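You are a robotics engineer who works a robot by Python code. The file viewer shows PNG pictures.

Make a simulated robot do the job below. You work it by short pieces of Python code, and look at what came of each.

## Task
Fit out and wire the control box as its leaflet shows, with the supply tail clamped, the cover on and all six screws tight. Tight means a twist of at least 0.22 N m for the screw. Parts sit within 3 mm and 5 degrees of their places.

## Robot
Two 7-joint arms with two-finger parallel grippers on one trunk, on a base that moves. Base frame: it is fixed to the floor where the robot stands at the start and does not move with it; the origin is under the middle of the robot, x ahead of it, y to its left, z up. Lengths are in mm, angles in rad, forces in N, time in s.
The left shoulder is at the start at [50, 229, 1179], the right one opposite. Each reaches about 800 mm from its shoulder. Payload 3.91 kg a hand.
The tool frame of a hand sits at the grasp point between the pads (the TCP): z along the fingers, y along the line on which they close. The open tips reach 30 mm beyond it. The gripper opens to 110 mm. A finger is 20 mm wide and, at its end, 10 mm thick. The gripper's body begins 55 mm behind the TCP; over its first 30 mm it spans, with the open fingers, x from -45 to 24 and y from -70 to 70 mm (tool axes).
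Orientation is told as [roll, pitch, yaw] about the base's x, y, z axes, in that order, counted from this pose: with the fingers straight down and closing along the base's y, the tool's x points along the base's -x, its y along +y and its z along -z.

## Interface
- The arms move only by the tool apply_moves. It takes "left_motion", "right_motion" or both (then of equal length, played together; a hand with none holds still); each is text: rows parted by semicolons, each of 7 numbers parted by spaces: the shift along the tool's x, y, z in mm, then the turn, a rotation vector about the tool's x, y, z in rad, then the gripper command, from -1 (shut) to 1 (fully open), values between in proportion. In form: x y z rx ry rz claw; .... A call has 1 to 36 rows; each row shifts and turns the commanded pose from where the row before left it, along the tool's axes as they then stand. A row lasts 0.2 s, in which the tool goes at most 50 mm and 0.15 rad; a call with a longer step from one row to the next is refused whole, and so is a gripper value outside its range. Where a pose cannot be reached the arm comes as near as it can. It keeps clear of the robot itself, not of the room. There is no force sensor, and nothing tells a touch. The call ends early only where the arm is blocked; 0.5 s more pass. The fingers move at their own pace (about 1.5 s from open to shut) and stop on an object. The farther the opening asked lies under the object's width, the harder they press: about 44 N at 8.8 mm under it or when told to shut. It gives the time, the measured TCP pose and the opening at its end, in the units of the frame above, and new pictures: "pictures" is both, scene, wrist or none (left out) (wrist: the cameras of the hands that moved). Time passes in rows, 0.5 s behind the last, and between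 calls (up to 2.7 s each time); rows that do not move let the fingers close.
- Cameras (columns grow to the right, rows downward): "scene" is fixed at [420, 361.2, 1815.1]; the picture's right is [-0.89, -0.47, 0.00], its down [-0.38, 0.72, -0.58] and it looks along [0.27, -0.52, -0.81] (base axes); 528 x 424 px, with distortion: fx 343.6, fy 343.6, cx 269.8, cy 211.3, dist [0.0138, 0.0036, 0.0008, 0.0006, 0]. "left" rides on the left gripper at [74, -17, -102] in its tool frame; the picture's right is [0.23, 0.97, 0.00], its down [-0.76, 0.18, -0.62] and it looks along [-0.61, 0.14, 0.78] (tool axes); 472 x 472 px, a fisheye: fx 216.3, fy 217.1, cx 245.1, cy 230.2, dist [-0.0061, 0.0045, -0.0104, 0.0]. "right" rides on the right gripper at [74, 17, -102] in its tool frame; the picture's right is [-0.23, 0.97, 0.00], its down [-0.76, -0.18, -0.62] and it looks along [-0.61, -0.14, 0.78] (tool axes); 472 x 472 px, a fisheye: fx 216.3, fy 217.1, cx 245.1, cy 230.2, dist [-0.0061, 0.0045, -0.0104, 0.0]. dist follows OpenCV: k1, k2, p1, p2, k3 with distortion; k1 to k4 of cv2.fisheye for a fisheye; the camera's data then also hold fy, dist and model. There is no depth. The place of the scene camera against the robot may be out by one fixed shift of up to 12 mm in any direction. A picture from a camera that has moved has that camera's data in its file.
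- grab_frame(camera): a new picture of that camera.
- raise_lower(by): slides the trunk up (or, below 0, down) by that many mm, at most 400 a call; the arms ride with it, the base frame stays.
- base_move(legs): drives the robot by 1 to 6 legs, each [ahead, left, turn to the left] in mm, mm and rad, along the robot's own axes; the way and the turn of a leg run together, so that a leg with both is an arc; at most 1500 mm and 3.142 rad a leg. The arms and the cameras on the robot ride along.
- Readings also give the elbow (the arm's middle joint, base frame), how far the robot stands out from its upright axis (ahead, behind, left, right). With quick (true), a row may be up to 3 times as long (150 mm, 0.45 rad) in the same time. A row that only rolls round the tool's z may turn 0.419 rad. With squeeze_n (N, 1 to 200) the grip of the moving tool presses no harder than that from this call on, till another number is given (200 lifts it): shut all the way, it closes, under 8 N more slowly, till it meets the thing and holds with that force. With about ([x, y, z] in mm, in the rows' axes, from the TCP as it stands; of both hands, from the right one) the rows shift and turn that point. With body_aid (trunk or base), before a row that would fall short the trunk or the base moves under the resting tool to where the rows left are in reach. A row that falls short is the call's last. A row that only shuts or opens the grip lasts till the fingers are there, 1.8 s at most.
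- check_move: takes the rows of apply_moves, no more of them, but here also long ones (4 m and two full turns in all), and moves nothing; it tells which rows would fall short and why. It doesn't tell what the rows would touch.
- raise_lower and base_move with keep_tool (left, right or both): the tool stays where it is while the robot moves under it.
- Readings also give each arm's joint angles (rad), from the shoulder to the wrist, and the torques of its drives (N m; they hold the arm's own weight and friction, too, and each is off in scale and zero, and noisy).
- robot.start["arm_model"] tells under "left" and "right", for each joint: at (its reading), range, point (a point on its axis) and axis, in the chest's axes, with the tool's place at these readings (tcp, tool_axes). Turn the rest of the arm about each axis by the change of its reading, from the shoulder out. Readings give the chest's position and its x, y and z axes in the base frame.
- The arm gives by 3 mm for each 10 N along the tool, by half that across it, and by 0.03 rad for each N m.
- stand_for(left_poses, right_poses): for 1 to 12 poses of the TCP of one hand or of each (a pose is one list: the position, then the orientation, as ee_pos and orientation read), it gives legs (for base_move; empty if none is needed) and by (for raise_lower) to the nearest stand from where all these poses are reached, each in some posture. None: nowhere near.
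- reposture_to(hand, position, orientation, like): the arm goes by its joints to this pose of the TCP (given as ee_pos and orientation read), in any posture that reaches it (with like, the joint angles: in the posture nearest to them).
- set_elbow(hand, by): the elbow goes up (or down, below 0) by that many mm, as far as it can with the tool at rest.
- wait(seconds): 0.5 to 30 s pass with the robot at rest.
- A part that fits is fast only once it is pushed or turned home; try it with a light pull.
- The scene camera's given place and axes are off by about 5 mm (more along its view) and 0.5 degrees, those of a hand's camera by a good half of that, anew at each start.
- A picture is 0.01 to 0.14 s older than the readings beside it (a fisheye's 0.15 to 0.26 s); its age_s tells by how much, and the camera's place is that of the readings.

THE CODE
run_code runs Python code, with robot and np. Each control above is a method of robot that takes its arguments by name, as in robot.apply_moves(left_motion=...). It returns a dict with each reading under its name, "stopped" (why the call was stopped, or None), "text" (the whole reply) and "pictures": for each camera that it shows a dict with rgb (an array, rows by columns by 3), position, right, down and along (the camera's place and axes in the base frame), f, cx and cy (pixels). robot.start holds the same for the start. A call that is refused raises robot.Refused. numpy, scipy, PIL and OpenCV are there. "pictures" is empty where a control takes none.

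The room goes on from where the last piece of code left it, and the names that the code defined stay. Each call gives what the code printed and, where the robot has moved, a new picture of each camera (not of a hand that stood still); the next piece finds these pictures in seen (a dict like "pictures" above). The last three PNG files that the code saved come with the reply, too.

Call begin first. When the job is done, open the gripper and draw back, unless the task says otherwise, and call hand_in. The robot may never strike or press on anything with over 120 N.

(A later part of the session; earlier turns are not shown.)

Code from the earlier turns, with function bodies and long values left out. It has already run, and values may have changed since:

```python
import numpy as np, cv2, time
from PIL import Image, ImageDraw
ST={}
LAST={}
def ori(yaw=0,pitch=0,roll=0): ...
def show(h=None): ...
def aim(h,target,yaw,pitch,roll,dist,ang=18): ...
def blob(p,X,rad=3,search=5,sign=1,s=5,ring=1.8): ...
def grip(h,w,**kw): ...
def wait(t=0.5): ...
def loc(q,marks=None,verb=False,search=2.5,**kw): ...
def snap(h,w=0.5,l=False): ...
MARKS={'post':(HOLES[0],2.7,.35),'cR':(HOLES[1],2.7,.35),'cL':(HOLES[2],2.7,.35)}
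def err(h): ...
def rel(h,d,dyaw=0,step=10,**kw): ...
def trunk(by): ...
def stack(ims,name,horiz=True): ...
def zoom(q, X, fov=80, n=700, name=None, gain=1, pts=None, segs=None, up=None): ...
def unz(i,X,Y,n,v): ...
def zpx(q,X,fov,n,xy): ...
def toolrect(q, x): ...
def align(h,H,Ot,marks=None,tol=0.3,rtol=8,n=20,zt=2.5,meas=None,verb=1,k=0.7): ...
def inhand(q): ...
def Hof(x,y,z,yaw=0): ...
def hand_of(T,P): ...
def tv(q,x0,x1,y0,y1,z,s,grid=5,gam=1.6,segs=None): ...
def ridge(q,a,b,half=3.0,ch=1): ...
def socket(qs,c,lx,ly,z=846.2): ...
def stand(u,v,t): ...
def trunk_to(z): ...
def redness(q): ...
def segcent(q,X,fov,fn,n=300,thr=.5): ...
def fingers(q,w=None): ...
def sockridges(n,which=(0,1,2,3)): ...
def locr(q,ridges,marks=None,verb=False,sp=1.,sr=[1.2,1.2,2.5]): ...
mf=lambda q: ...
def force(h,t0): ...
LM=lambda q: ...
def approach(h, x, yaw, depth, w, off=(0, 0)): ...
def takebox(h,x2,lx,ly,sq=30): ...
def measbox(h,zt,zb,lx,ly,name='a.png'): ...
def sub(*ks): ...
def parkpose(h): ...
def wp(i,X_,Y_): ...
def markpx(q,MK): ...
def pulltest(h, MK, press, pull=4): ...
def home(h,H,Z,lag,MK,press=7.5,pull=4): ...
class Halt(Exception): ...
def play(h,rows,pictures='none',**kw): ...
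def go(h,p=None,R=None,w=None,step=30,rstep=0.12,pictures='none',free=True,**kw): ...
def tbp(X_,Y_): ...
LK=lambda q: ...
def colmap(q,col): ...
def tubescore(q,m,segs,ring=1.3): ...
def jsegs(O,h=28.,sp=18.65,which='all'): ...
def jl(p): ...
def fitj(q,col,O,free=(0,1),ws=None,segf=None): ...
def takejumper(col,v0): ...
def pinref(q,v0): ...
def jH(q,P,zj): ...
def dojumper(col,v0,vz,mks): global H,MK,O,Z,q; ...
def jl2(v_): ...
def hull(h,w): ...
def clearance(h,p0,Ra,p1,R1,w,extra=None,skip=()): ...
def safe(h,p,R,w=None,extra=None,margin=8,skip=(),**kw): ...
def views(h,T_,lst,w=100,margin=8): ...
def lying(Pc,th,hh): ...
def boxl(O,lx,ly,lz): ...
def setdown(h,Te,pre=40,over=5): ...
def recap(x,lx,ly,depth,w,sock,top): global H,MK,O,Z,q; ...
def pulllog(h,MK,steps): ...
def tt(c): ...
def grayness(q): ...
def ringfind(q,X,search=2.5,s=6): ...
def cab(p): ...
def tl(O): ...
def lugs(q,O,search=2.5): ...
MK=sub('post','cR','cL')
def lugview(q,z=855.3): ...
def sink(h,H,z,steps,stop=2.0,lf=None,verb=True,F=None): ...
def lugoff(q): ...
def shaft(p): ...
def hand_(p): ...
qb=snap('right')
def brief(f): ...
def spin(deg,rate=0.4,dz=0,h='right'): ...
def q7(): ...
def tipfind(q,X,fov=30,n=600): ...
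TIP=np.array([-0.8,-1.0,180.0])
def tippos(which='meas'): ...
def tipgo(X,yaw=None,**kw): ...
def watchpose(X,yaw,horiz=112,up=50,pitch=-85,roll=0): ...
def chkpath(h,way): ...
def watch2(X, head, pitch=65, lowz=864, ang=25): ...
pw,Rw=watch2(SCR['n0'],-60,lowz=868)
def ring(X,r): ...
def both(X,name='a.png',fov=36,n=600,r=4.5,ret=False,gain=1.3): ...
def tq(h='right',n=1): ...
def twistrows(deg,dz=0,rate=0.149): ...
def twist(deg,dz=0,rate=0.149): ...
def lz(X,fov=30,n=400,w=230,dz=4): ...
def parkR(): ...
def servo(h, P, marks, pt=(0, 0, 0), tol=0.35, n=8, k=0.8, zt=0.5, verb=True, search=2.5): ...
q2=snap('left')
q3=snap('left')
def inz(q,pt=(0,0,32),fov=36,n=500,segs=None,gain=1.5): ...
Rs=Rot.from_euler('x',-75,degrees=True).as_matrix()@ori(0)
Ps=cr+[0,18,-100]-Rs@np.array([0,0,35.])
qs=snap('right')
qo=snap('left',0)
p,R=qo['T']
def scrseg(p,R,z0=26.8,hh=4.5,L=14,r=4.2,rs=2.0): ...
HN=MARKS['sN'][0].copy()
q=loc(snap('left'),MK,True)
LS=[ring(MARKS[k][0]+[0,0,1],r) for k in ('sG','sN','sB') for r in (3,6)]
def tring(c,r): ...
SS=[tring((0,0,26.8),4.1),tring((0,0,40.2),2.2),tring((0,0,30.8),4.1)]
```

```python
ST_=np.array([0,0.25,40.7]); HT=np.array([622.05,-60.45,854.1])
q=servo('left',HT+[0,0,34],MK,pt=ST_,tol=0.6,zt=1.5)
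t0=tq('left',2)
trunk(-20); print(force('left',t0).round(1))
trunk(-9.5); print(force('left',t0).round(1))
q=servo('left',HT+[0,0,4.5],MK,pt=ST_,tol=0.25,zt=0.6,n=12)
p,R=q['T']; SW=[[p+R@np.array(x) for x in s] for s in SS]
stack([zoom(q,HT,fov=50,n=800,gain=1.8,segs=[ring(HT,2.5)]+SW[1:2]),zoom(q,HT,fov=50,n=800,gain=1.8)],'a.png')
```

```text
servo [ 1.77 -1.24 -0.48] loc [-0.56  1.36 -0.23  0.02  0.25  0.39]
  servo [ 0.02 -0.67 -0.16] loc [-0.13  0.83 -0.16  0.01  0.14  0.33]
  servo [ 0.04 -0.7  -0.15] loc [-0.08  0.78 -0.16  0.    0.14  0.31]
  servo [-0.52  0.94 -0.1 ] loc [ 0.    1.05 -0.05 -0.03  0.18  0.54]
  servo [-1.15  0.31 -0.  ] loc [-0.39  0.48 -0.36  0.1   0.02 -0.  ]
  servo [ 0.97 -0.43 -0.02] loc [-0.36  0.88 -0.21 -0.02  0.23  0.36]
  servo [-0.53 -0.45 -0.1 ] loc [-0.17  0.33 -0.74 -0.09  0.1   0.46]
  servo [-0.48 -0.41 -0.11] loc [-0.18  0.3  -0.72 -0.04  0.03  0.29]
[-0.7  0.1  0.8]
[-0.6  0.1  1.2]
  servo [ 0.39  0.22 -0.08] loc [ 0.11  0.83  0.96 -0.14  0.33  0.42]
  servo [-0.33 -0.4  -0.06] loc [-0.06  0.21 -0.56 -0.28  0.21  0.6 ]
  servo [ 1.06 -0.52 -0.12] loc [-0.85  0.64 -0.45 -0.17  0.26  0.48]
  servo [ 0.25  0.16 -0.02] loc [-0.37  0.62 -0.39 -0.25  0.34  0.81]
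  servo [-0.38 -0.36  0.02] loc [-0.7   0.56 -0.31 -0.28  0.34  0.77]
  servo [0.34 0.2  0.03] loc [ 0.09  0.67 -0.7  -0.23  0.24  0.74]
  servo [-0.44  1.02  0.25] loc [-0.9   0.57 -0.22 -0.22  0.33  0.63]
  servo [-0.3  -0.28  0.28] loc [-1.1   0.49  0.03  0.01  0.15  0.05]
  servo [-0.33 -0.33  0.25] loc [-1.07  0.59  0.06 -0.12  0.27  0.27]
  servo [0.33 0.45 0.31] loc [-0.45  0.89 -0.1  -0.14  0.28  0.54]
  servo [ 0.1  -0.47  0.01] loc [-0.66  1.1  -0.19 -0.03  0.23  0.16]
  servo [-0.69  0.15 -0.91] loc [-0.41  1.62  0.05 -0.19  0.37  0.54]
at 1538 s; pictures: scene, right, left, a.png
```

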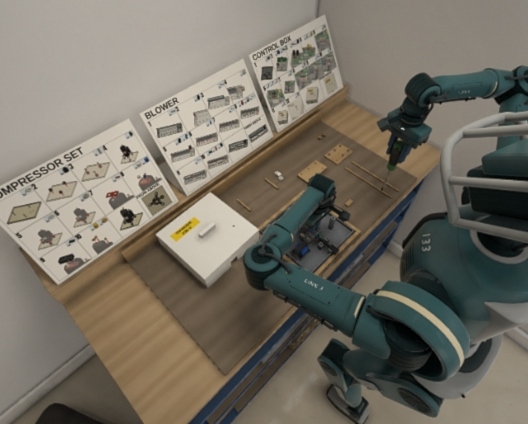

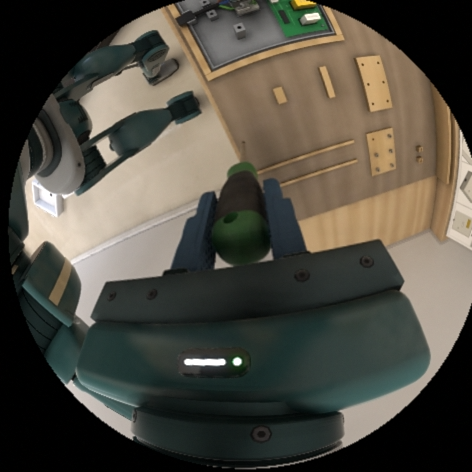

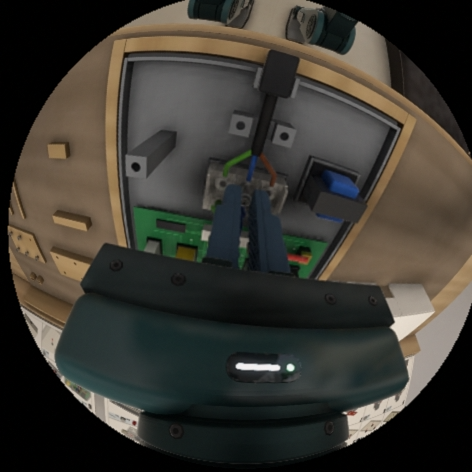

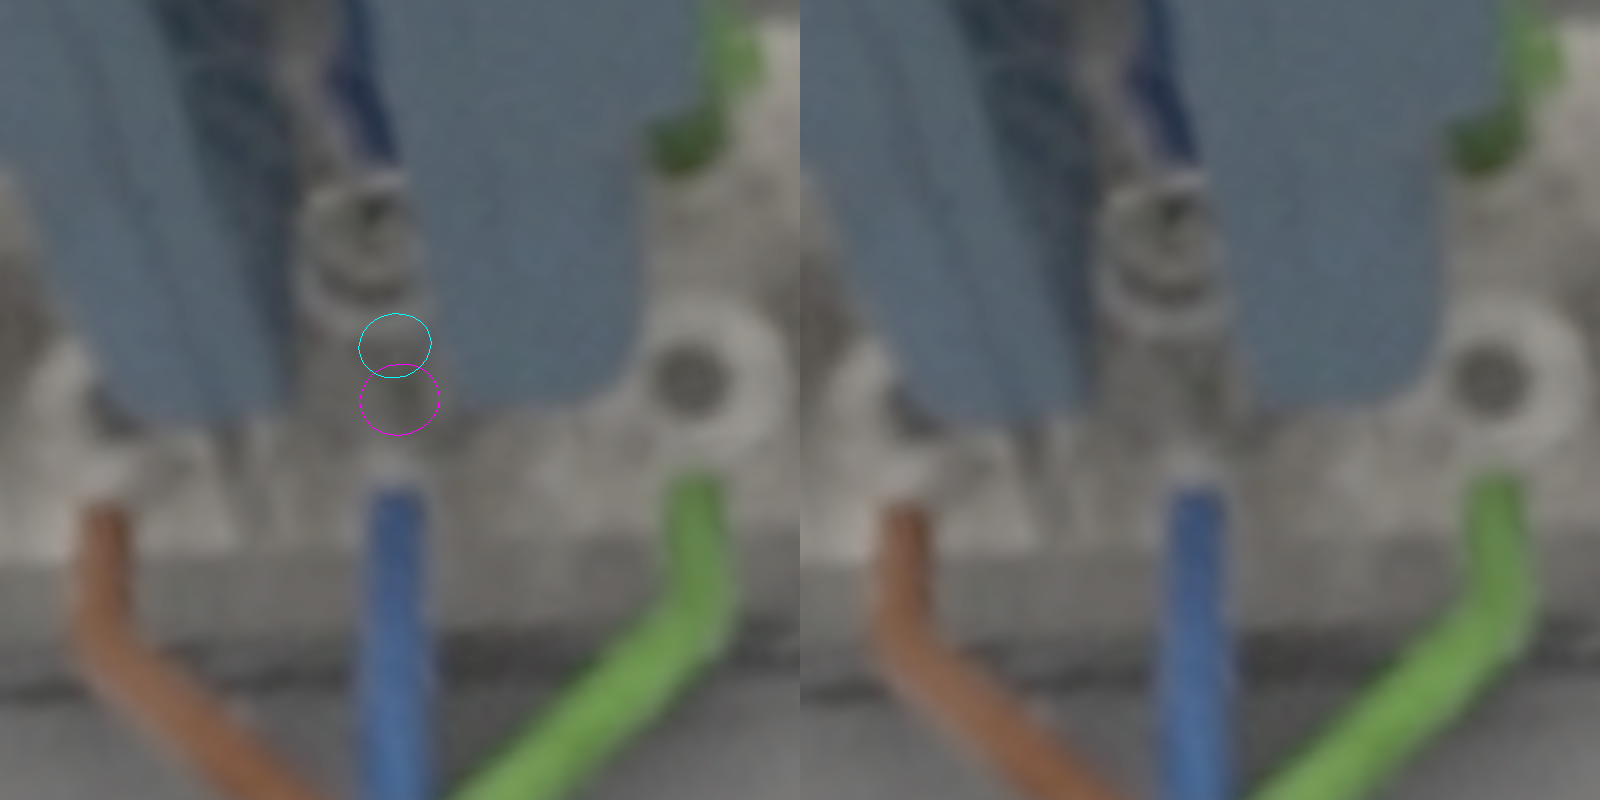

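```python
def servo(h,P,marks,pt=(0,0,0),tol=0.35,n=20,k=0.4,zt=1.0,verb=True,search=2.5,lf=None):
    log=[]
    for i in range(n):
        q=loc(snap(h),marks,search=search) if lf is None else lf(snap(h))
        if 'loc' not in q: raise Halt('no marks')
        p,R=q['T']; e=np.array(P,float)-(p+R@np.array(pt,float)); log.append(round(float(np.hypot(*e[:2])),2))
        if np.abs(e).max()>6: raise Halt('servo error large '+str(e))
        if np.hypot(*e[:2])<tol and abs(e[2])<zt: break
        if i==n-1: print('servo not converged'); break
        kk=0.8 if np.hypot(*e[:2])>1.3 else k
        if np.hypot(*e[:2])<tol: trunk(e[2])
        else: rel(h,(kk*e[0],kk*e[1],0.8*e[2] if abs(e[2])>zt else 0))
    if verb: print('servo',log,e.round(2))
    q['e']=e
    return q
q=servo('left',HT+[0,0,4],MK,pt=ST_,tol=0.3,zt=1.2)
if np.hypot(*q['e'][:2])<0.35:
    t0=tq('left',3); ims=[]; z=4-q['e'][2]
    for zt_ in (1.5,0.5,-0.5,-1.3,-2.0,-2.8):
        trunk(zt_-z); z=zt_
        q=loc(snap('left'),MK); p,R=q['T']; f=force('left',t0); print(zt_,(p+R@ST_-HT).round(2),f.round(1))
        ims.append(inz(q,fov=30,n=400,gain=2).crop((70,0,330,400)))
        if f[2]>2.5: break
    stack(ims,'a.png')
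```

```text
servo [0.61, 0.61, 0.57, 0.55, 0.97, 1.05, 1.16, 0.53, 0.91, 0.55, 1.3, 0.53, 0.06] [ 0.03 -0.06 -0.23]
1.5 [ 0.05 -0.08  1.7 ] [ 0.1 -0.   0.1]
0.5 [ 0.05 -0.13  0.89] [-0.  -0.   0.1]
-0.5 [-0.05 -0.05 -0.35] [ 0.2 -0.  -0.5]
-1.3 [-0.13 -0.1  -1.12] [-0.  -0.2  0.1]
-2.0 [-0.23 -0.   -1.23] [-0.   0.4  2.2]
-2.8 [-0.23 -0.   -1.23] [0.2 0.3 1.9]
at 1558 s; pictures: scene, right, left, a.png
```

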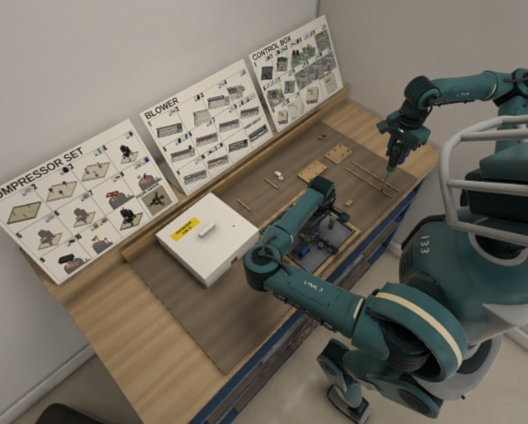

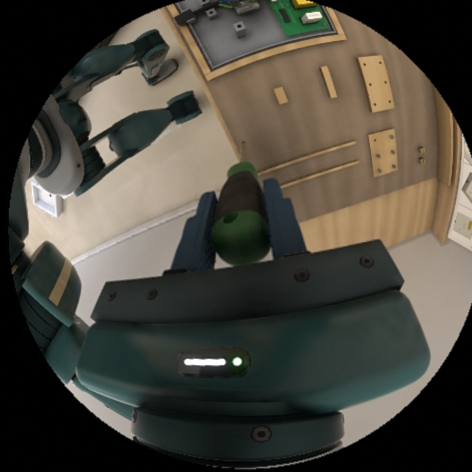

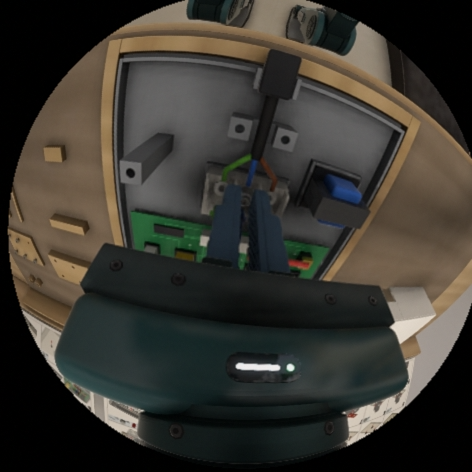

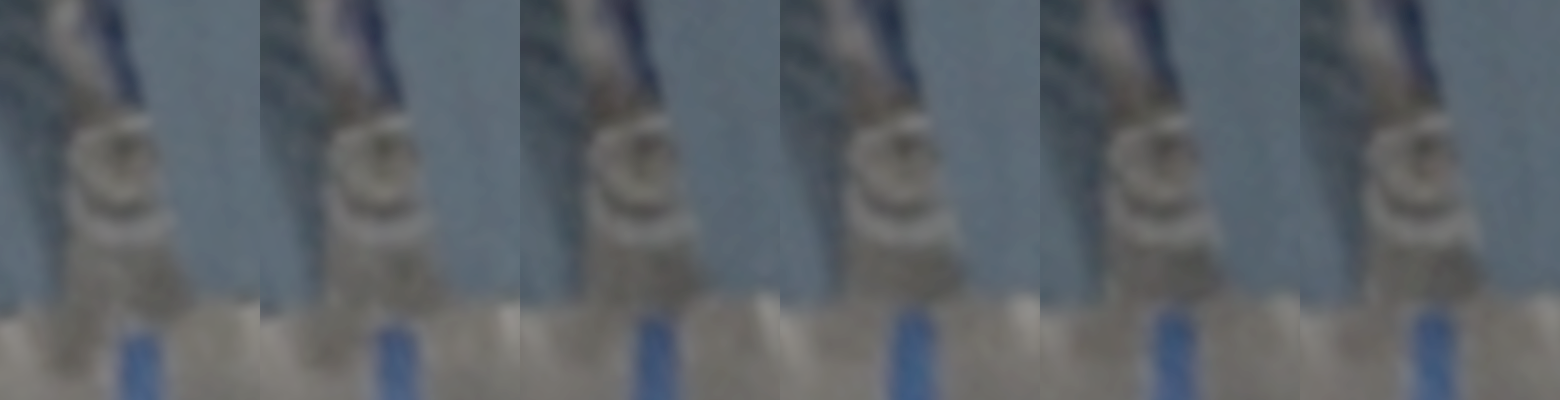

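```python
trunk(0.9); print(force('left',t0).round(1))
ims=[inz(snap('left'),fov=30,n=400,gain=2).crop((50,0,350,400))]
print(grip('left',12)); wait(0.5)
q=loc(snap('left'),MK); ims.append(inz(q,fov=30,n=400,gain=2).crop((50,0,350,400))); print(ST['left_gripper_width'])
stack([i.resize((600,800),Image.LANCZOS) for i in ims],'a.png')
```

```text
[-0.1  0.2  2.7]
11.9
11.9
at 1561 s; pictures: scene, left, a.png
```

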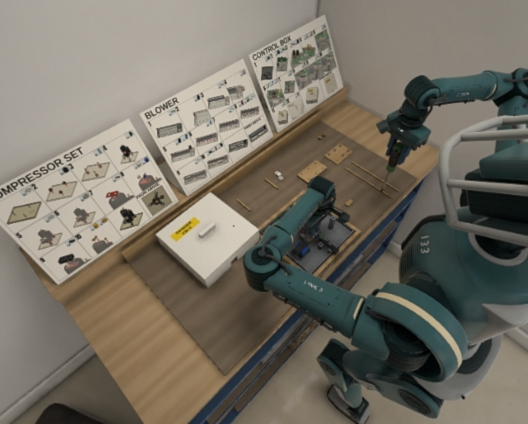

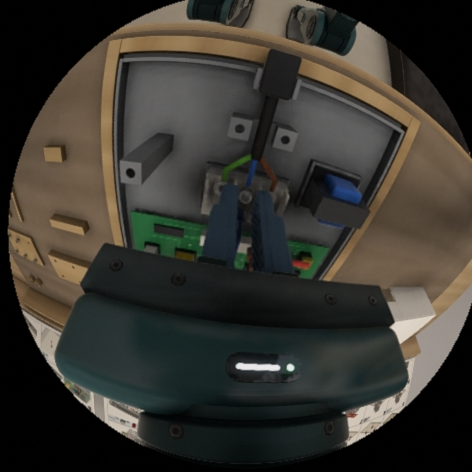

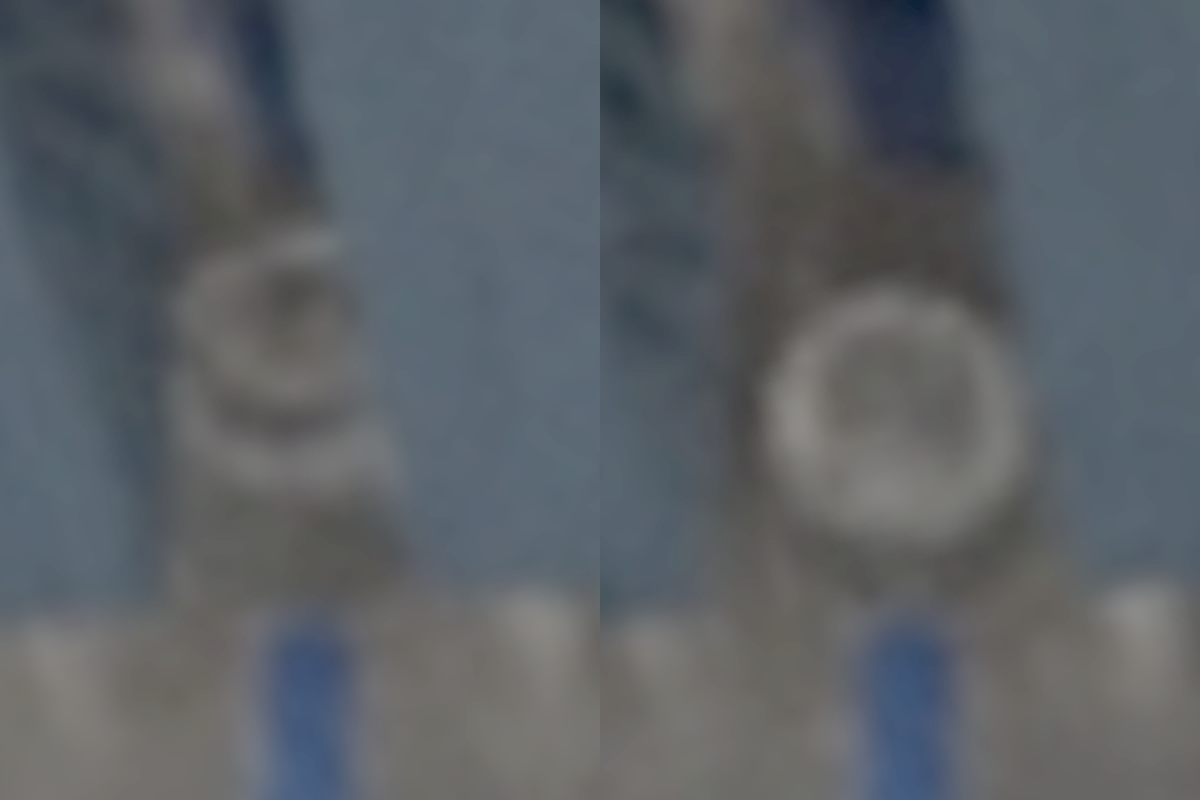

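```python
trunk(12); trunk(28)
grip('left',100)
qa=loc(snap('left'),MK,True)
p,R=aim('left',HT+[0,0,6],75,-10,0,150,15); safe('left',p,R,w=100)
qb=loc(snap('left'),MK,True)
sg=[ring(HT+[0,0,z],4.1) for z in (5,9,13)]
stack([zoom(x,HT+[0,0,6],fov=36,n=700,gain=1.8,up=(0,0,1),segs=s) for x in (qa,qb) for s in (None,)],'a.png')
stack([zoom(x,HT+[0,0,6],fov=36,n=700,gain=1.8,up=(0,0,1),segs=s) for x in (qa,qb) for s in (sg,)],'b.png')
print(qa['position'],qb['position'])
```

```text
loc ['post', 'cR', 'cL'] [-0.5   0.33 -0.67  0.07  0.02  0.06] res 0.07
Traceback (most recent call last):
  File "code164", line 4, in <module>
    p,R=aim('left',HT+[0,0,6],75,-10,0,150,15); safe('left',p,R,w=100)
                                                ~~~~^^^^^^^^^^^^^^^^^^
Halt: too close (-8.7, 'jump')
at 1565 s; pictures: scene, right, left
```

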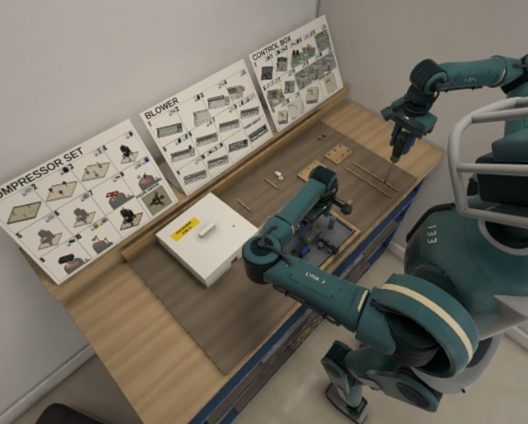

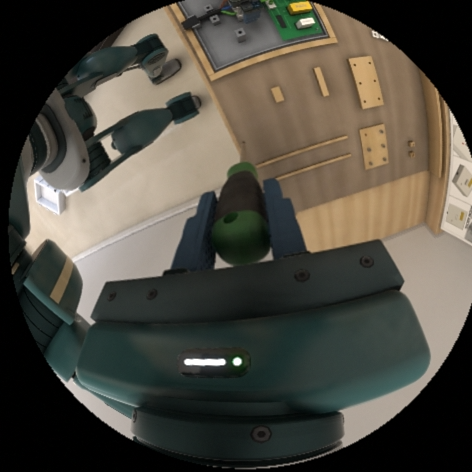

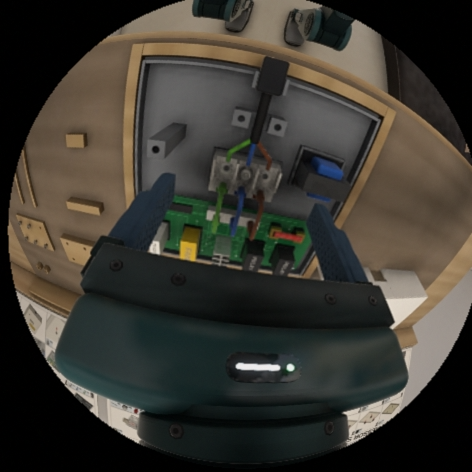

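```python
safe('left',(610,-20,1000),ori(30),w=100)
pw,Rw=watch2(HT+[0,0,8],-80,pitch=58,lowz=890,ang=20); print(pw)
safe('left',pw+[0,30,50],ori(100,30))
safe('left',pw,Rw); show('left'); WP=(pw,Rw)
qb=loc(snap('left'),MK,True)
sg=[ring(HT+[0,0,z],4.1) for z in (5,9,13)]
stack([zoom(x,HT+[0,0,6],fov=36,n=700,gain=1.8,up=(0,0,1),segs=s) for x in (qa,qb) for s in (None,)],'a.png')
stack([zoom(x,HT+[0,0,6],fov=36,n=700,gain=1.8,up=(0,0,1),segs=s) for x in (qa,qb) for s in (sg,)],'b.png')
print(qa['position'],qb['position'])
```

```text
Traceback (most recent call last):
  File "code165", line 1, in <module>
    safe('left',(610,-20,1000),ori(30),w=100)
    ~~~~^^^^^^^^^^^^^^^^^^^^^^^^^^^^^^^^^^^^^
Halt: too close (5.4, 'post')
at 1565 s; pictures: none, as the robot has not moved
```

```python
rel('left',(0,0,40),step=20)
safe('left',(610,-20,1000),ori(30),w=100)
pw,Rw=watch2(HT+[0,0,8],-80,pitch=58,lowz=890,ang=20); print(pw)
safe('left',pw+[0,30,50],ori(100,30))
safe('left',pw,Rw); show('left'); WP=(pw,Rw)
qb=loc(snap('left'),MK,True)
sg=[ring(HT+[0,0,z],4.1) for z in (5,9,13)]
stack([zoom(x,HT+[0,0,6],fov=36,n=700,gain=1.8,up=(0,0,1),segs=s) for x in (qa,qb) for s in (None,)],'a.png')
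stack([zoom(x,HT+[0,0,6],fov=36,n=700,gain=1.8,up=(0,0,1),segs=s) for x in (qa,qb) for s in (sg,)],'b.png')
print(qa['position'],qb['position'])
```

```text
[590.58   20.127 914.378]
left [590.8  19.6 913.5] rpy [ 0.2 58.2 99.9] w 100.2 q [ 0.82  0.99 -1.34  1.99 -1.36  0.52 -0.9 ] el [ 390.  413. 1082.]
loc ['post', 'cR', 'cL'] [-0.53  0.21 -0.49  0.41  0.42  0.49] res 0.15
[ 546.036  -77.716 1035.482] [ 598.513   68.727 1031.454]
at 1571 s; pictures: scene, left, a.png, b.png
```

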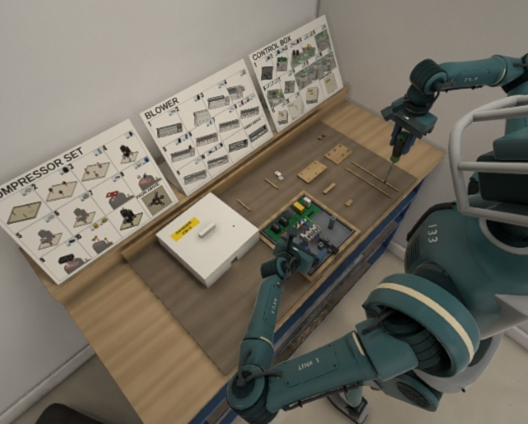

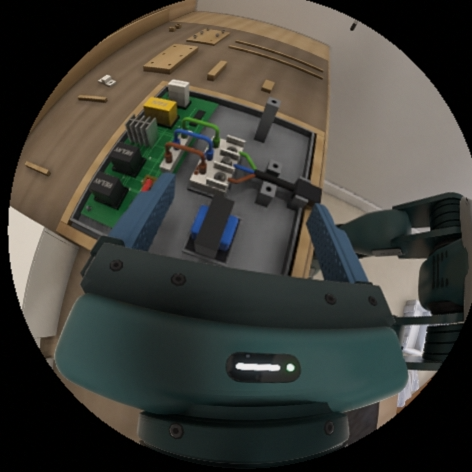

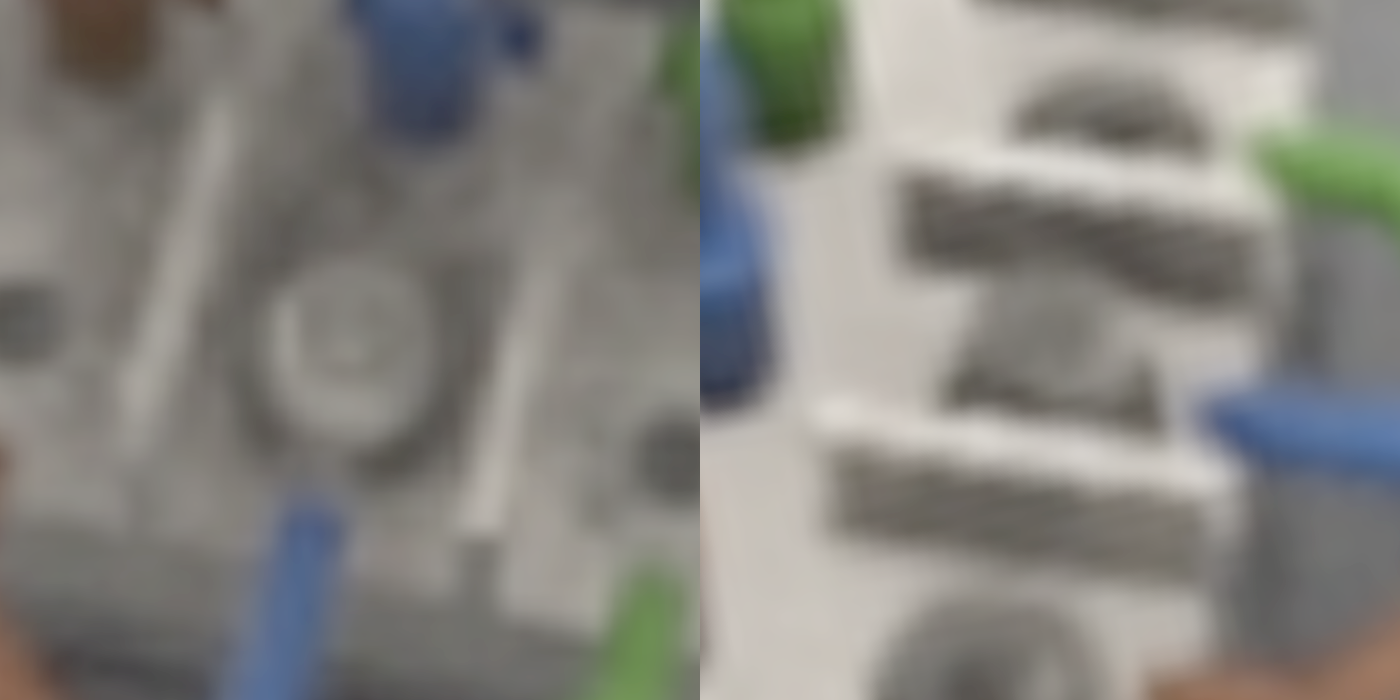

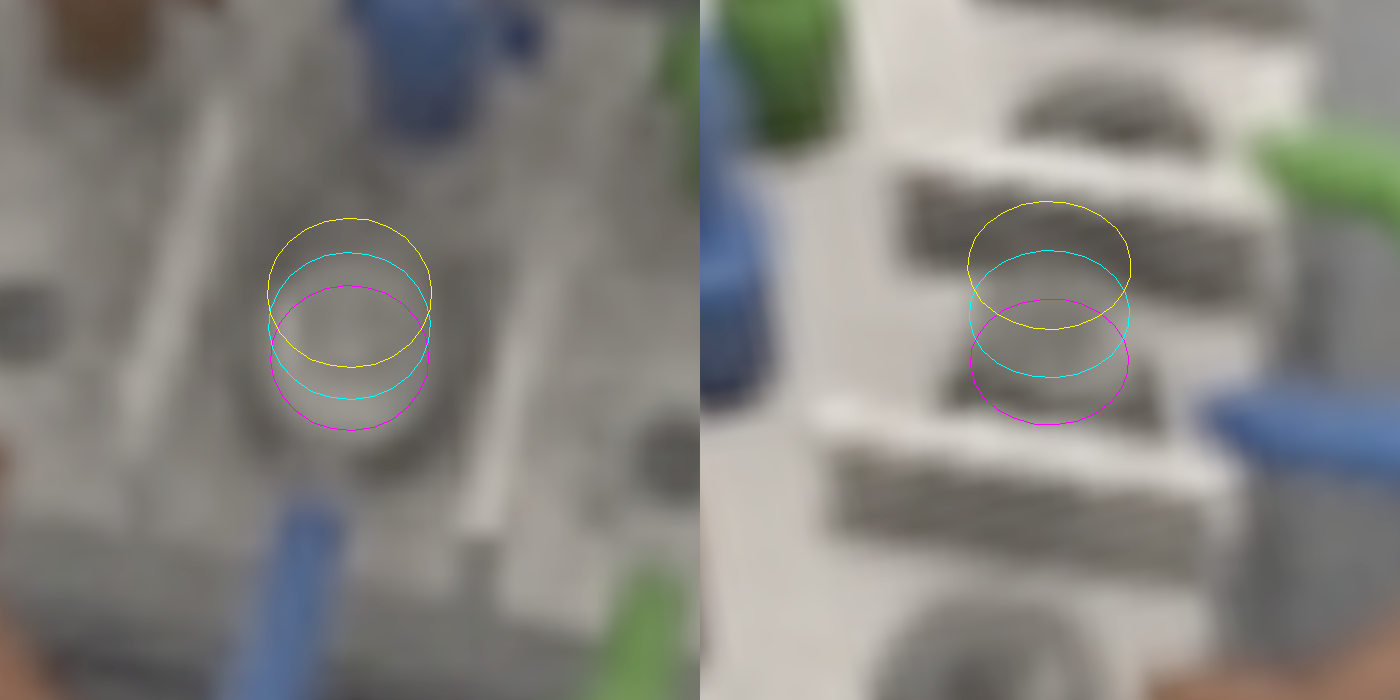

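```python
XS=np.array([622.05,-60.4,862.1])
tipgo((600,-170,940),-60); show('right')
tipgo(XS+[0,0,60],-10); show('right')
print(ST["right joints allow a turn about the tool's z of"])
q=loc(snap('right'),MK,True); p,R=q['T']; print(p+R@TIP-XS)
def both(X,name='a.png',fov=36,n=600,r=4.1,gain=1.5,marks=None):
    marks=MK if marks is None else marks
    ql=loc(snap('left'),marks); qr=loc(snap('right',0),marks); p,R=qr['T']; tp=p+R@TIP; X=np.array(X,float)
    sg=[ring(X,r),[tp,tp+[0,0,15]],[X,X+[0,0,25]]]
    ims=[zoom(ql,X+[0,0,4],fov=fov,n=n,gain=gain,up=(0,0,1),segs=sg),zoom(qr,X+[0,0,4],fov=fov*1.3,n=n,gain=gain,up=(0,0,1),segs=sg)]
    if name: stack(ims,name)
    LAST['ql'],LAST['qr']=ql,qr
    print('tip rel',(tp-X).round(2),'loc' in ql,'loc' in qr)
    return ims
tipgo(XS+[0,0,10],-10,step=10,free=False)
both(XS);
```

```text
right [ 599.1 -170.2 1120.4] rpy [  0.2   0.2 -59.9] w 32.6 q [ 1.96  0.62 -1.69  1.92 -1.23  1.56 -0.8 ] el [ 498. -453. 1303.]
right [ 620.2  -59.6 1101.2] rpy [  0.1   0.3 -10.3] w 32.6 q [ 1.84  0.26 -1.62  1.64 -1.3   1.57 -1.58] el [ 545. -350. 1286.]
[5.236, -1.396]
loc ['post', 'cR', 'cL'] [-0.23  0.55 -0.47  0.34  0.3   0.26] res 0.35
[-1.155  0.533 59.994]
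tip rel [-0.16  0.85  7.85] True True
at 1577 s; pictures: scene, right, a.png
```

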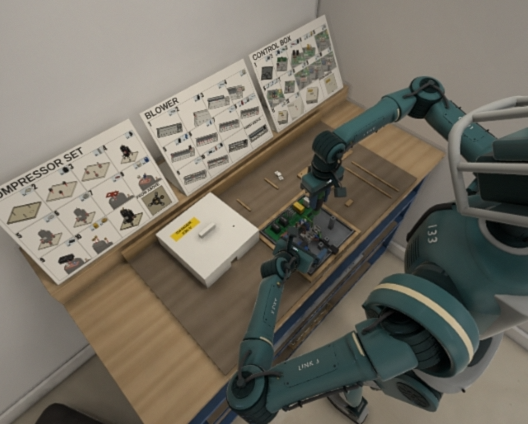

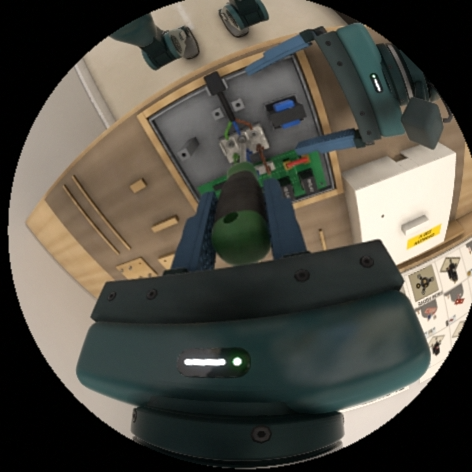

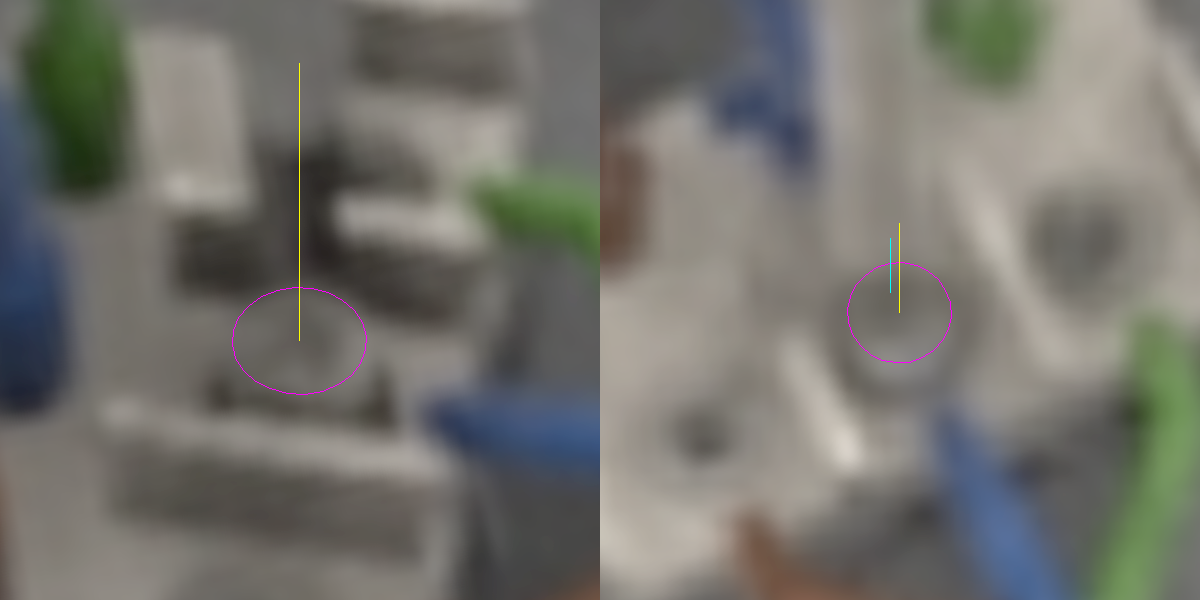

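```python
twist(-50)
q=servo('right',XS+[0,0,4],MK,pt=TIP,tol=0.6,zt=1.5,k=0.6)
t0=tq(n=4); print(t0)
def rstate(X,tag=''):
    q=loc(snap('right'),MK); p,R=q['T']; f=force('right',t0); t7=ST['right_joint torques'][6]
    r=p+R@TIP-X
    print(tag,'rel',r.round(1),'cmdz',round(tippos('cmd')[2]-X[2],1),'F',f.round(1),'t7',t7,'q7',q7(),'rot',err('right')[5].round(1))
    return r,f,t7
trunk(-4+q['e'][2])
for k in range(6):
    trunk(-1.5); r,f,t7=rstate(XS)
    if f[2]>7: break
ims=[lz(XS)]
for k in range(4):
    twist(30,rate=0.1); r,f,t7=rstate(XS,k); ims.append(lz(XS))
    if t7>0.3: break
stack(ims,'a.png')
```

```text
servo [2.29, 0.81, 0.71, 0.76, 0.64, 0.59] [-0.58 -0.1   0.05]
[12.49   0.31   6.178 -0.623 -0.045  0.018 -0.005]
 rel [ 0.7 -0.7 -2. ] cmdz -1.3 F [-0.2 -0.8  1.8] t7 0.0 q7 -2.429 rot -5.9
 rel [ 0.7 -0.7 -2.5] cmdz -2.8 F [ 0.9 -1.5  3. ] t7 0.01 q7 -2.426 rot -3.9
 rel [ 0.7 -0.7 -2.5] cmdz -4.3 F [ 0.2 -1.3  7. ] t7 0.0 q7 -2.428 rot -3.9
 rel [ 0.7 -0.7 -2.5] cmdz -5.8 F [-0.5 -1.6  8.7] t7 -0.03 q7 -2.429 rot -4.9
0 rel [ 0.3 -0.7 -2.1] cmdz -5.8 F [-1.9 -2.5 10.8] t7 0.01 q7 -1.909 rot -1.3
1 rel [-0.1 -0.7 -2.4] cmdz -5.8 F [-2.6 -1.6  7.1] t7 0.01 q7 -1.393 rot -3.7
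2 rel [-0.4 -0.4 -2.5] cmdz -5.8 F [-3.5 -1.4  9.1] t7 0.02 q7 -0.883 rot -3.1
3 rel [-0.5  0.1 -1.6] cmdz -5.8 F [-4.  -1.3  9.1] t7 0.02 q7 -0.365 rot -0.5
at 1602 s; pictures: scene, right, left, a.png
```

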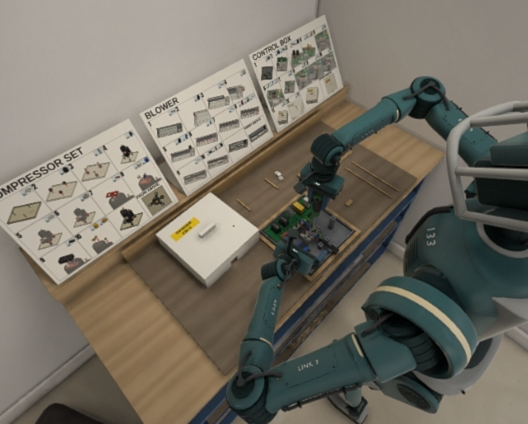

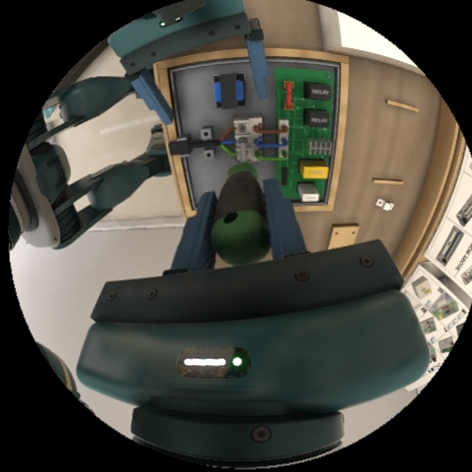

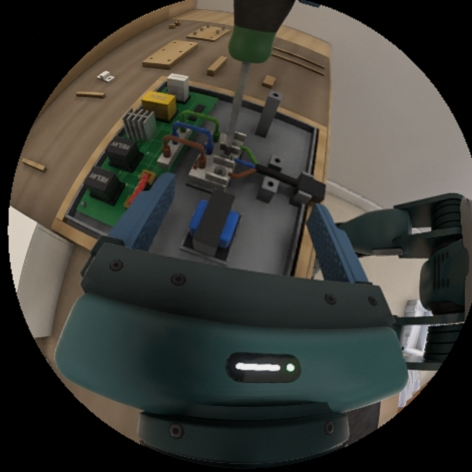

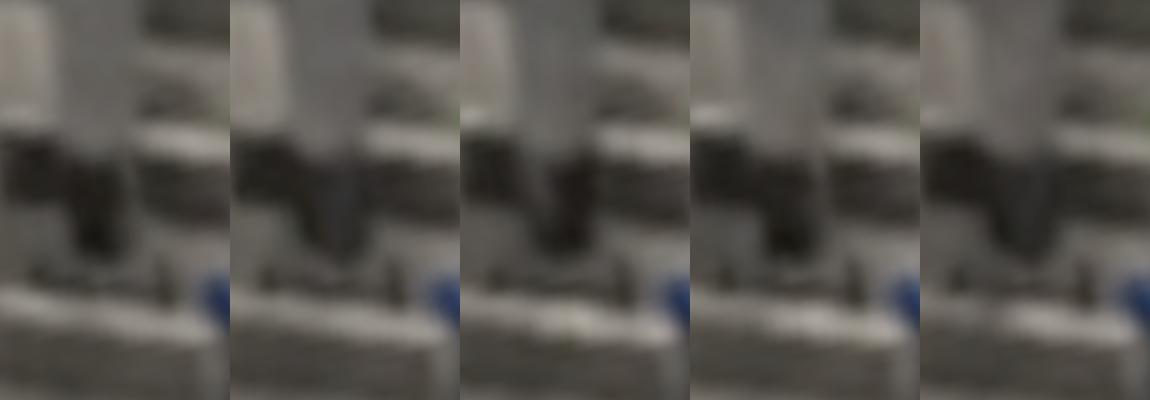

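```python
import time
LOG=[]
def turn(total,step=8,thr=0.13,base=0.0):
    done=0
    while done<total-0.01:
        d=min(step,total-done); twist(d); done+=d
        t7=ST['right_joint torques'][6]-base; LOG.append((done,t7,tippos()[2],tippos('cmd')[2],err('right')[5]))
        if t7>thr:
            t7=tq(n=4)[6]-base
            if t7>thr*0.85: return done,t7
    return done,0
w0=time.time()
print(turn(150)); print(time.time()-w0)
L=np.array(LOG); print(L[:,1].round(2)); print((L[:,2]-XS[2]).round(1)); show('right'); rstate(XS);
```

```text
(150, 0)
18.644543409347534
[0.02 0.06 0.05 0.02 0.03 0.03 0.03 0.04 0.02 0.07 0.02 0.   0.02 0.04 0.05 0.03 0.04 0.03 0.  ]
[-2.  -2.  -2.1 -2.1 -2.1 -2.2 -2.4 -2.4 -3.  -3.  -3.  -3.  -3.  -3.3 -3.3 -3.3 -3.3 -3.3 -3.3]
right [ 624.2  -61.1 1038.8] rpy [  0.2  -0.1 130. ] w 32.8 q [ 1.99  0.2  -1.96  1.67 -1.17  1.26  2.19] el [ 537. -337. 1314.]
 rel [ 1.   0.6 -2.9] cmdz -5.8 F [-3.1  0.1  9.4] t7 0.01 q7 2.196 rot -0.7
at 1612 s; pictures: scene, right
```

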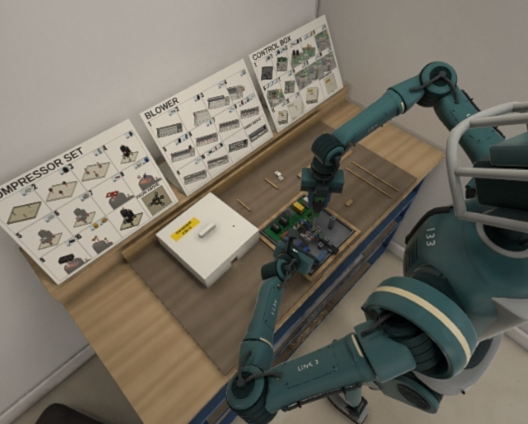

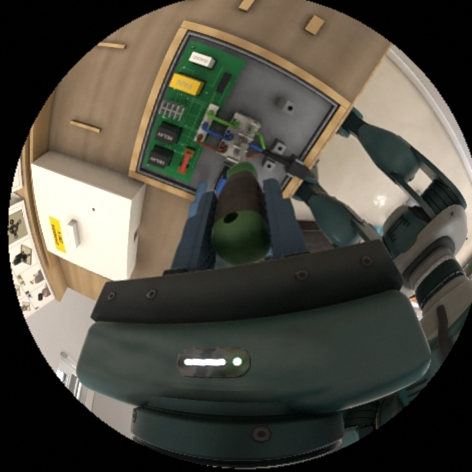

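```python
TIPC=np.array([-0.87,-0.14,180.0])
def reltip(X,marks=None):
    q=loc(snap('right'),MK if marks is None else marks); p,R=q['T']; return p+R@TIPC-X
def engage(X,dz,press=3.5,marks=None,verb=True):
    # X: xy of the screw, z of its first top; dz: depth of the seated tip below X so far
    global t0
    marks=MK if marks is None else marks
    q=servo('right',X+[0,0,dz+5.5],marks,pt=TIPC,tol=0.7,zt=1.5,k=0.6,verb=verb)
    if np.hypot(*q['e'][:2])>1.0: raise Halt('not centred')
    t0=tq(n=3)
    trunk(-5.5+q['e'][2]-press)
    r=reltip(X,marks); f=force('right',t0)
    if verb: print('engaged',r.round(1),'F',f.round(1))
    return r,f
def stroke(X,dz,first=False,total=270,step=8,marks=None,press=3.5):
    if not first:
        trunk(press+5.5); twist(-270)
    r,f=engage(X,dz,press,marks)
    if r[2]>dz+2.0: print('tip high')
    LOG.clear(); done,t7=turn(total,step,base=t0[6])
    L=np.array(LOG); r=reltip(X,marks)
    print('turned',done,'t7',L[:,1].round(2)[::3],L[-3:,1].round(2),'z',(L[:,2]-X[2]).round(1)[::4],'rel',r.round(1))
    return done,t7,r
XS=XS+[0.3,0.1,0]
done,t7,r=stroke(XS,-3.1)
ims=[lz(XS)]
if t7==0:
    done,t7,r=stroke(XS,r[2]); ims.append(lz(XS))
stack(ims,'a.png'); print(t7)
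```

```text
servo [1.59, 0.98, 0.69, 0.57] [-0.55 -0.17  0.4 ]
engaged [-0.2 -0.  -3.2] F [-1.  -0.9  4.7]
turned 270 t7 [-0.05  0.03  0.03  0.05  0.02  0.04  0.03 -0.04  0.03  0.04  0.    0.03] [0.03 0.   0.03] z [-2.  -2.6 -3.2 -3.  -3.1 -3.2 -3.5 -3.5 -3.7] rel [ 0.1 -0.3 -3.1]
servo [0.79, 0.72, 0.86, 0.08] [-0.08  0.02 -0.36]
engaged [-0.1  0.  -3.5] F [-0.8 -0.6  5.2]
turned 270 t7 [ 0.03  0.01  0.05  0.04  0.02  0.04  0.05 -0.03  0.06  0.05  0.04 -0.  ] [ 0.07  0.04 -0.  ] z [-3.7 -3.2 -3.3 -4.7 -3.9 -3.5 -2.9 -4.  -3.7] rel [ 0.  -0.3 -3.7]
0
at 1681 s; pictures: scene, a.png
```

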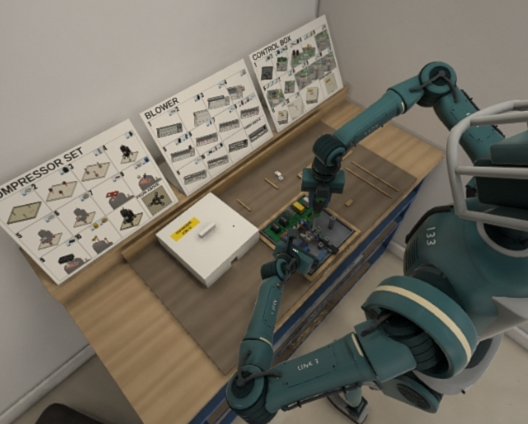

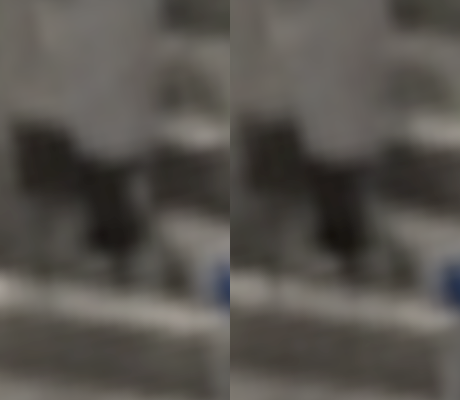

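```python
for i in range(3):
    done,t7,r=stroke(XS,r[2]-0.3); ims.append(lz(XS))
    if t7: break
stack(ims,'a.png'); print(t7,done); print(np.array(LOG)[-8:].round(2))
```

```text
servo [0.43, 0.37] [0.36 0.08 0.22]
engaged [-0.4 -0.  -4.2] F [-0.7 -1.   6.8]
turned 270 t7 [0.06 0.05 0.02 0.03 0.02 0.06 0.   0.03 0.03 0.03 0.08 0.07] [-0.03 -0.03  0.07] z [-3.9 -5.1 -4.  -4.5 -4.6 -3.9 -5.1 -5.1 -5.2] rel [-0.3 -0.1 -5.1]
servo [1.39, 0.42] [-0.38  0.19 -1.35]
engaged [ 0.1  0.  -5. ] F [-0.3 -0.1  9.1]
turned 270 t7 [ 0.02  0.03  0.04  0.07  0.03  0.04  0.06  0.02 -0.04  0.05  0.04 -0.05] [ 0.04  0.01 -0.05] z [-4.4 -4.5 -4.9 -5.  -5.  -5.2 -4.7 -5.8 -5.2] rel [-0.2  0.2 -5.7]
servo [0.67] [-0.62 -0.25 -0.73]
engaged [ 0.   0.1 -5.6] F [-0.9 -1.8  7.6]
turned 144 t7 [ 0.04 -0.04 -0.01  0.08  0.09  0.12] [0.12 0.13 0.13] z [-5.5 -5.7 -5.3 -6.  -5.7] rel [-0.2 -0.3 -5.4]
0.11833333333333335 144
[[ 88.     0.11 856.81 854.17   8.97]
 [ 96.     0.12 856.8  854.17   8.6 ]
 [104.     0.09 856.1  854.17   6.23]
 [112.     0.1  857.21 854.17  10.84]
 [120.     0.13 856.41 854.17  14.48]
 [128.     0.12 856.41 854.17  12.1 ]
 [136.     0.13 856.41 854.17  13.73]
 [144.     0.13 856.41 854.17  12.35]]
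at 1771 s; pictures: scene, right, left, a.png
```

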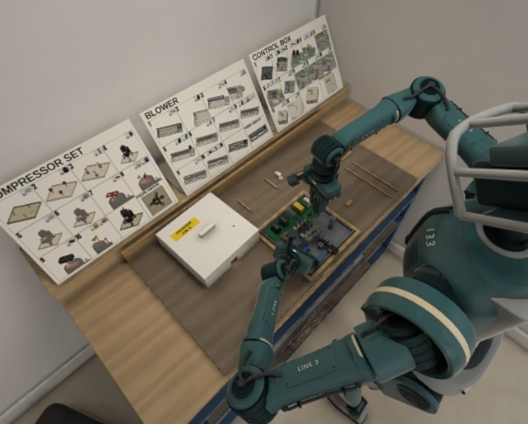

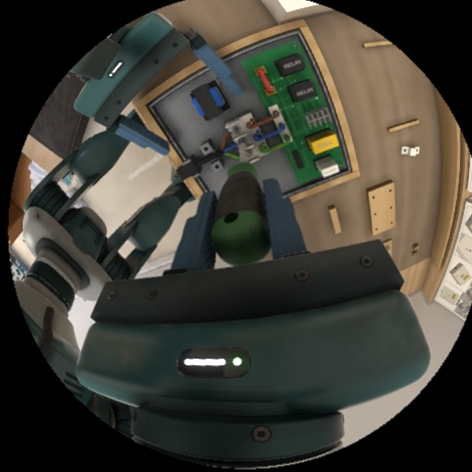

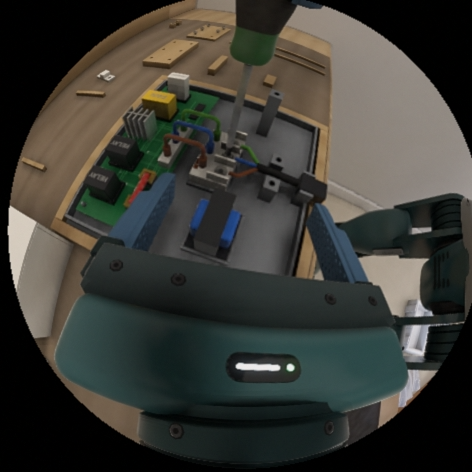

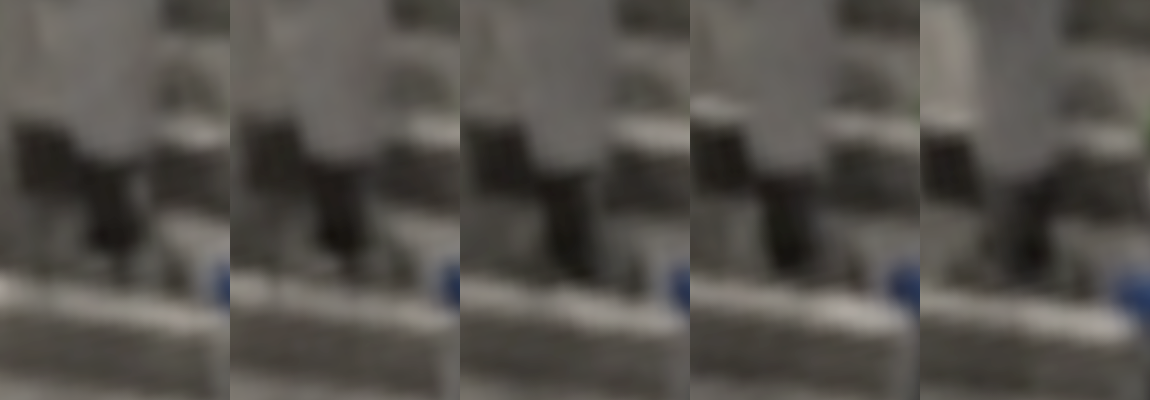

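```python
trunk(-2.5)
def tighten(maxdeg,target=0.34,step=10):
    done=0; out=[]
    while done<maxdeg and q7()<2.75:
        twist(step,rate=0.09); done+=step
        t7=tq(n=3)[6]-t0[6]; out.append((done,t7,tippos()[2]-tippos('cmd')[2],err('right')[5],q7()))
        if t7>=target: break
        if len(out)>3 and t7<0.5*max(o[1] for o in out) and max(o[1] for o in out)>0.15: print('torque fell'); break
    print(np.array(out).T.round(2)); return out[-1][1]
print(tighten(150)); print(force('right',t0).round(1))
stack([lz(XS,w=400)],'a.png')
```

```text
[[ 10.    20.    30.    40.    50.    60.    70.    80.    90.   100.   110.   120.   130.   140.   150.  ]
 [  0.13   0.15   0.15   0.18   0.19   0.18   0.2    0.21   0.22   0.14   0.21   0.25   0.27   0.3    0.29]
 [  4.63   4.63   4.63   6.53   6.53   6.54   6.54   5.14   4.23   4.54   4.03   5.73   5.73   4.93   4.93]
 [  8.89  16.42   8.96  13.49  10.02  13.36  11.9   10.44   9.98  13.5   12.04  11.57  12.1   10.64  17.17]
 [  0.22   0.38   0.56   0.73   0.9    1.07   1.24   1.42   1.6    1.76   1.93   2.1    2.27   2.44   2.61]]
0.29
[-2.3  0.2 13. ]
at 1798 s; pictures: scene, right, a.png
```

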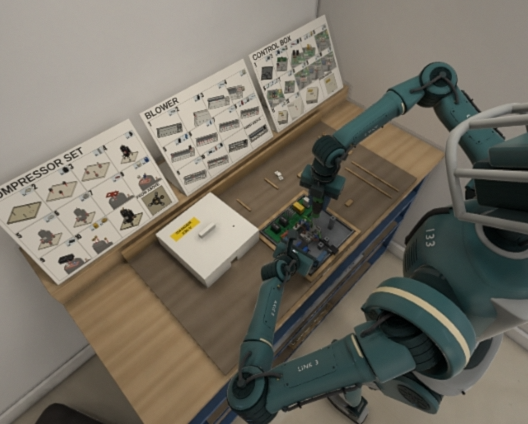

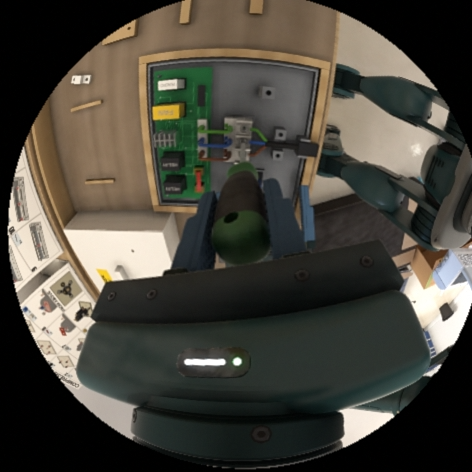

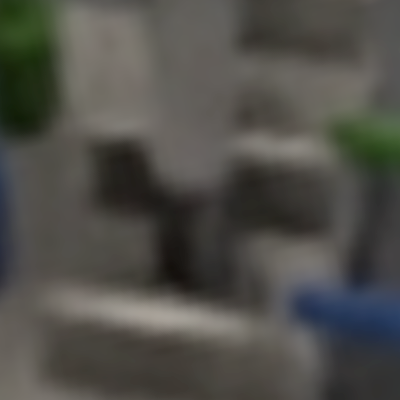

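```python
twist(-2); trunk(11.5); twist(-178)
r,f=engage(XS,-6.0,press=5.5)
print(tighten(80,0.335))
r=reltip(XS); print(r.round(1))
twist(-2); trunk(12); trunk(15)
qr=loc(snap('right'),MK); ql=loc(snap('left'),MK)
stack([zoom(x,XS+[0,0,-5],fov=70,n=700,gain=1.5,up=(0,0,1),segs=LS[0:1]+LS[4:5]) for x in (ql,qr)],'a.png')
```

```text
servo [0.33] [-0.2   0.27  1.26]
engaged [-0.1 -0.1 -4.5] F [-1.6 -1.3 11. ]
torque fell
[[10.   20.   30.   40.  ]
 [ 0.29 -0.01 -0.01  0.  ]
 [ 4.46  3.86  4.07  3.97]
 [10.29  5.82  9.36  5.89]
 [-0.29 -0.11  0.05  0.22]]
0.0
[ 0.3 -0.2 -3.9]
at 1817 s; pictures: scene, right, left, a.png
```

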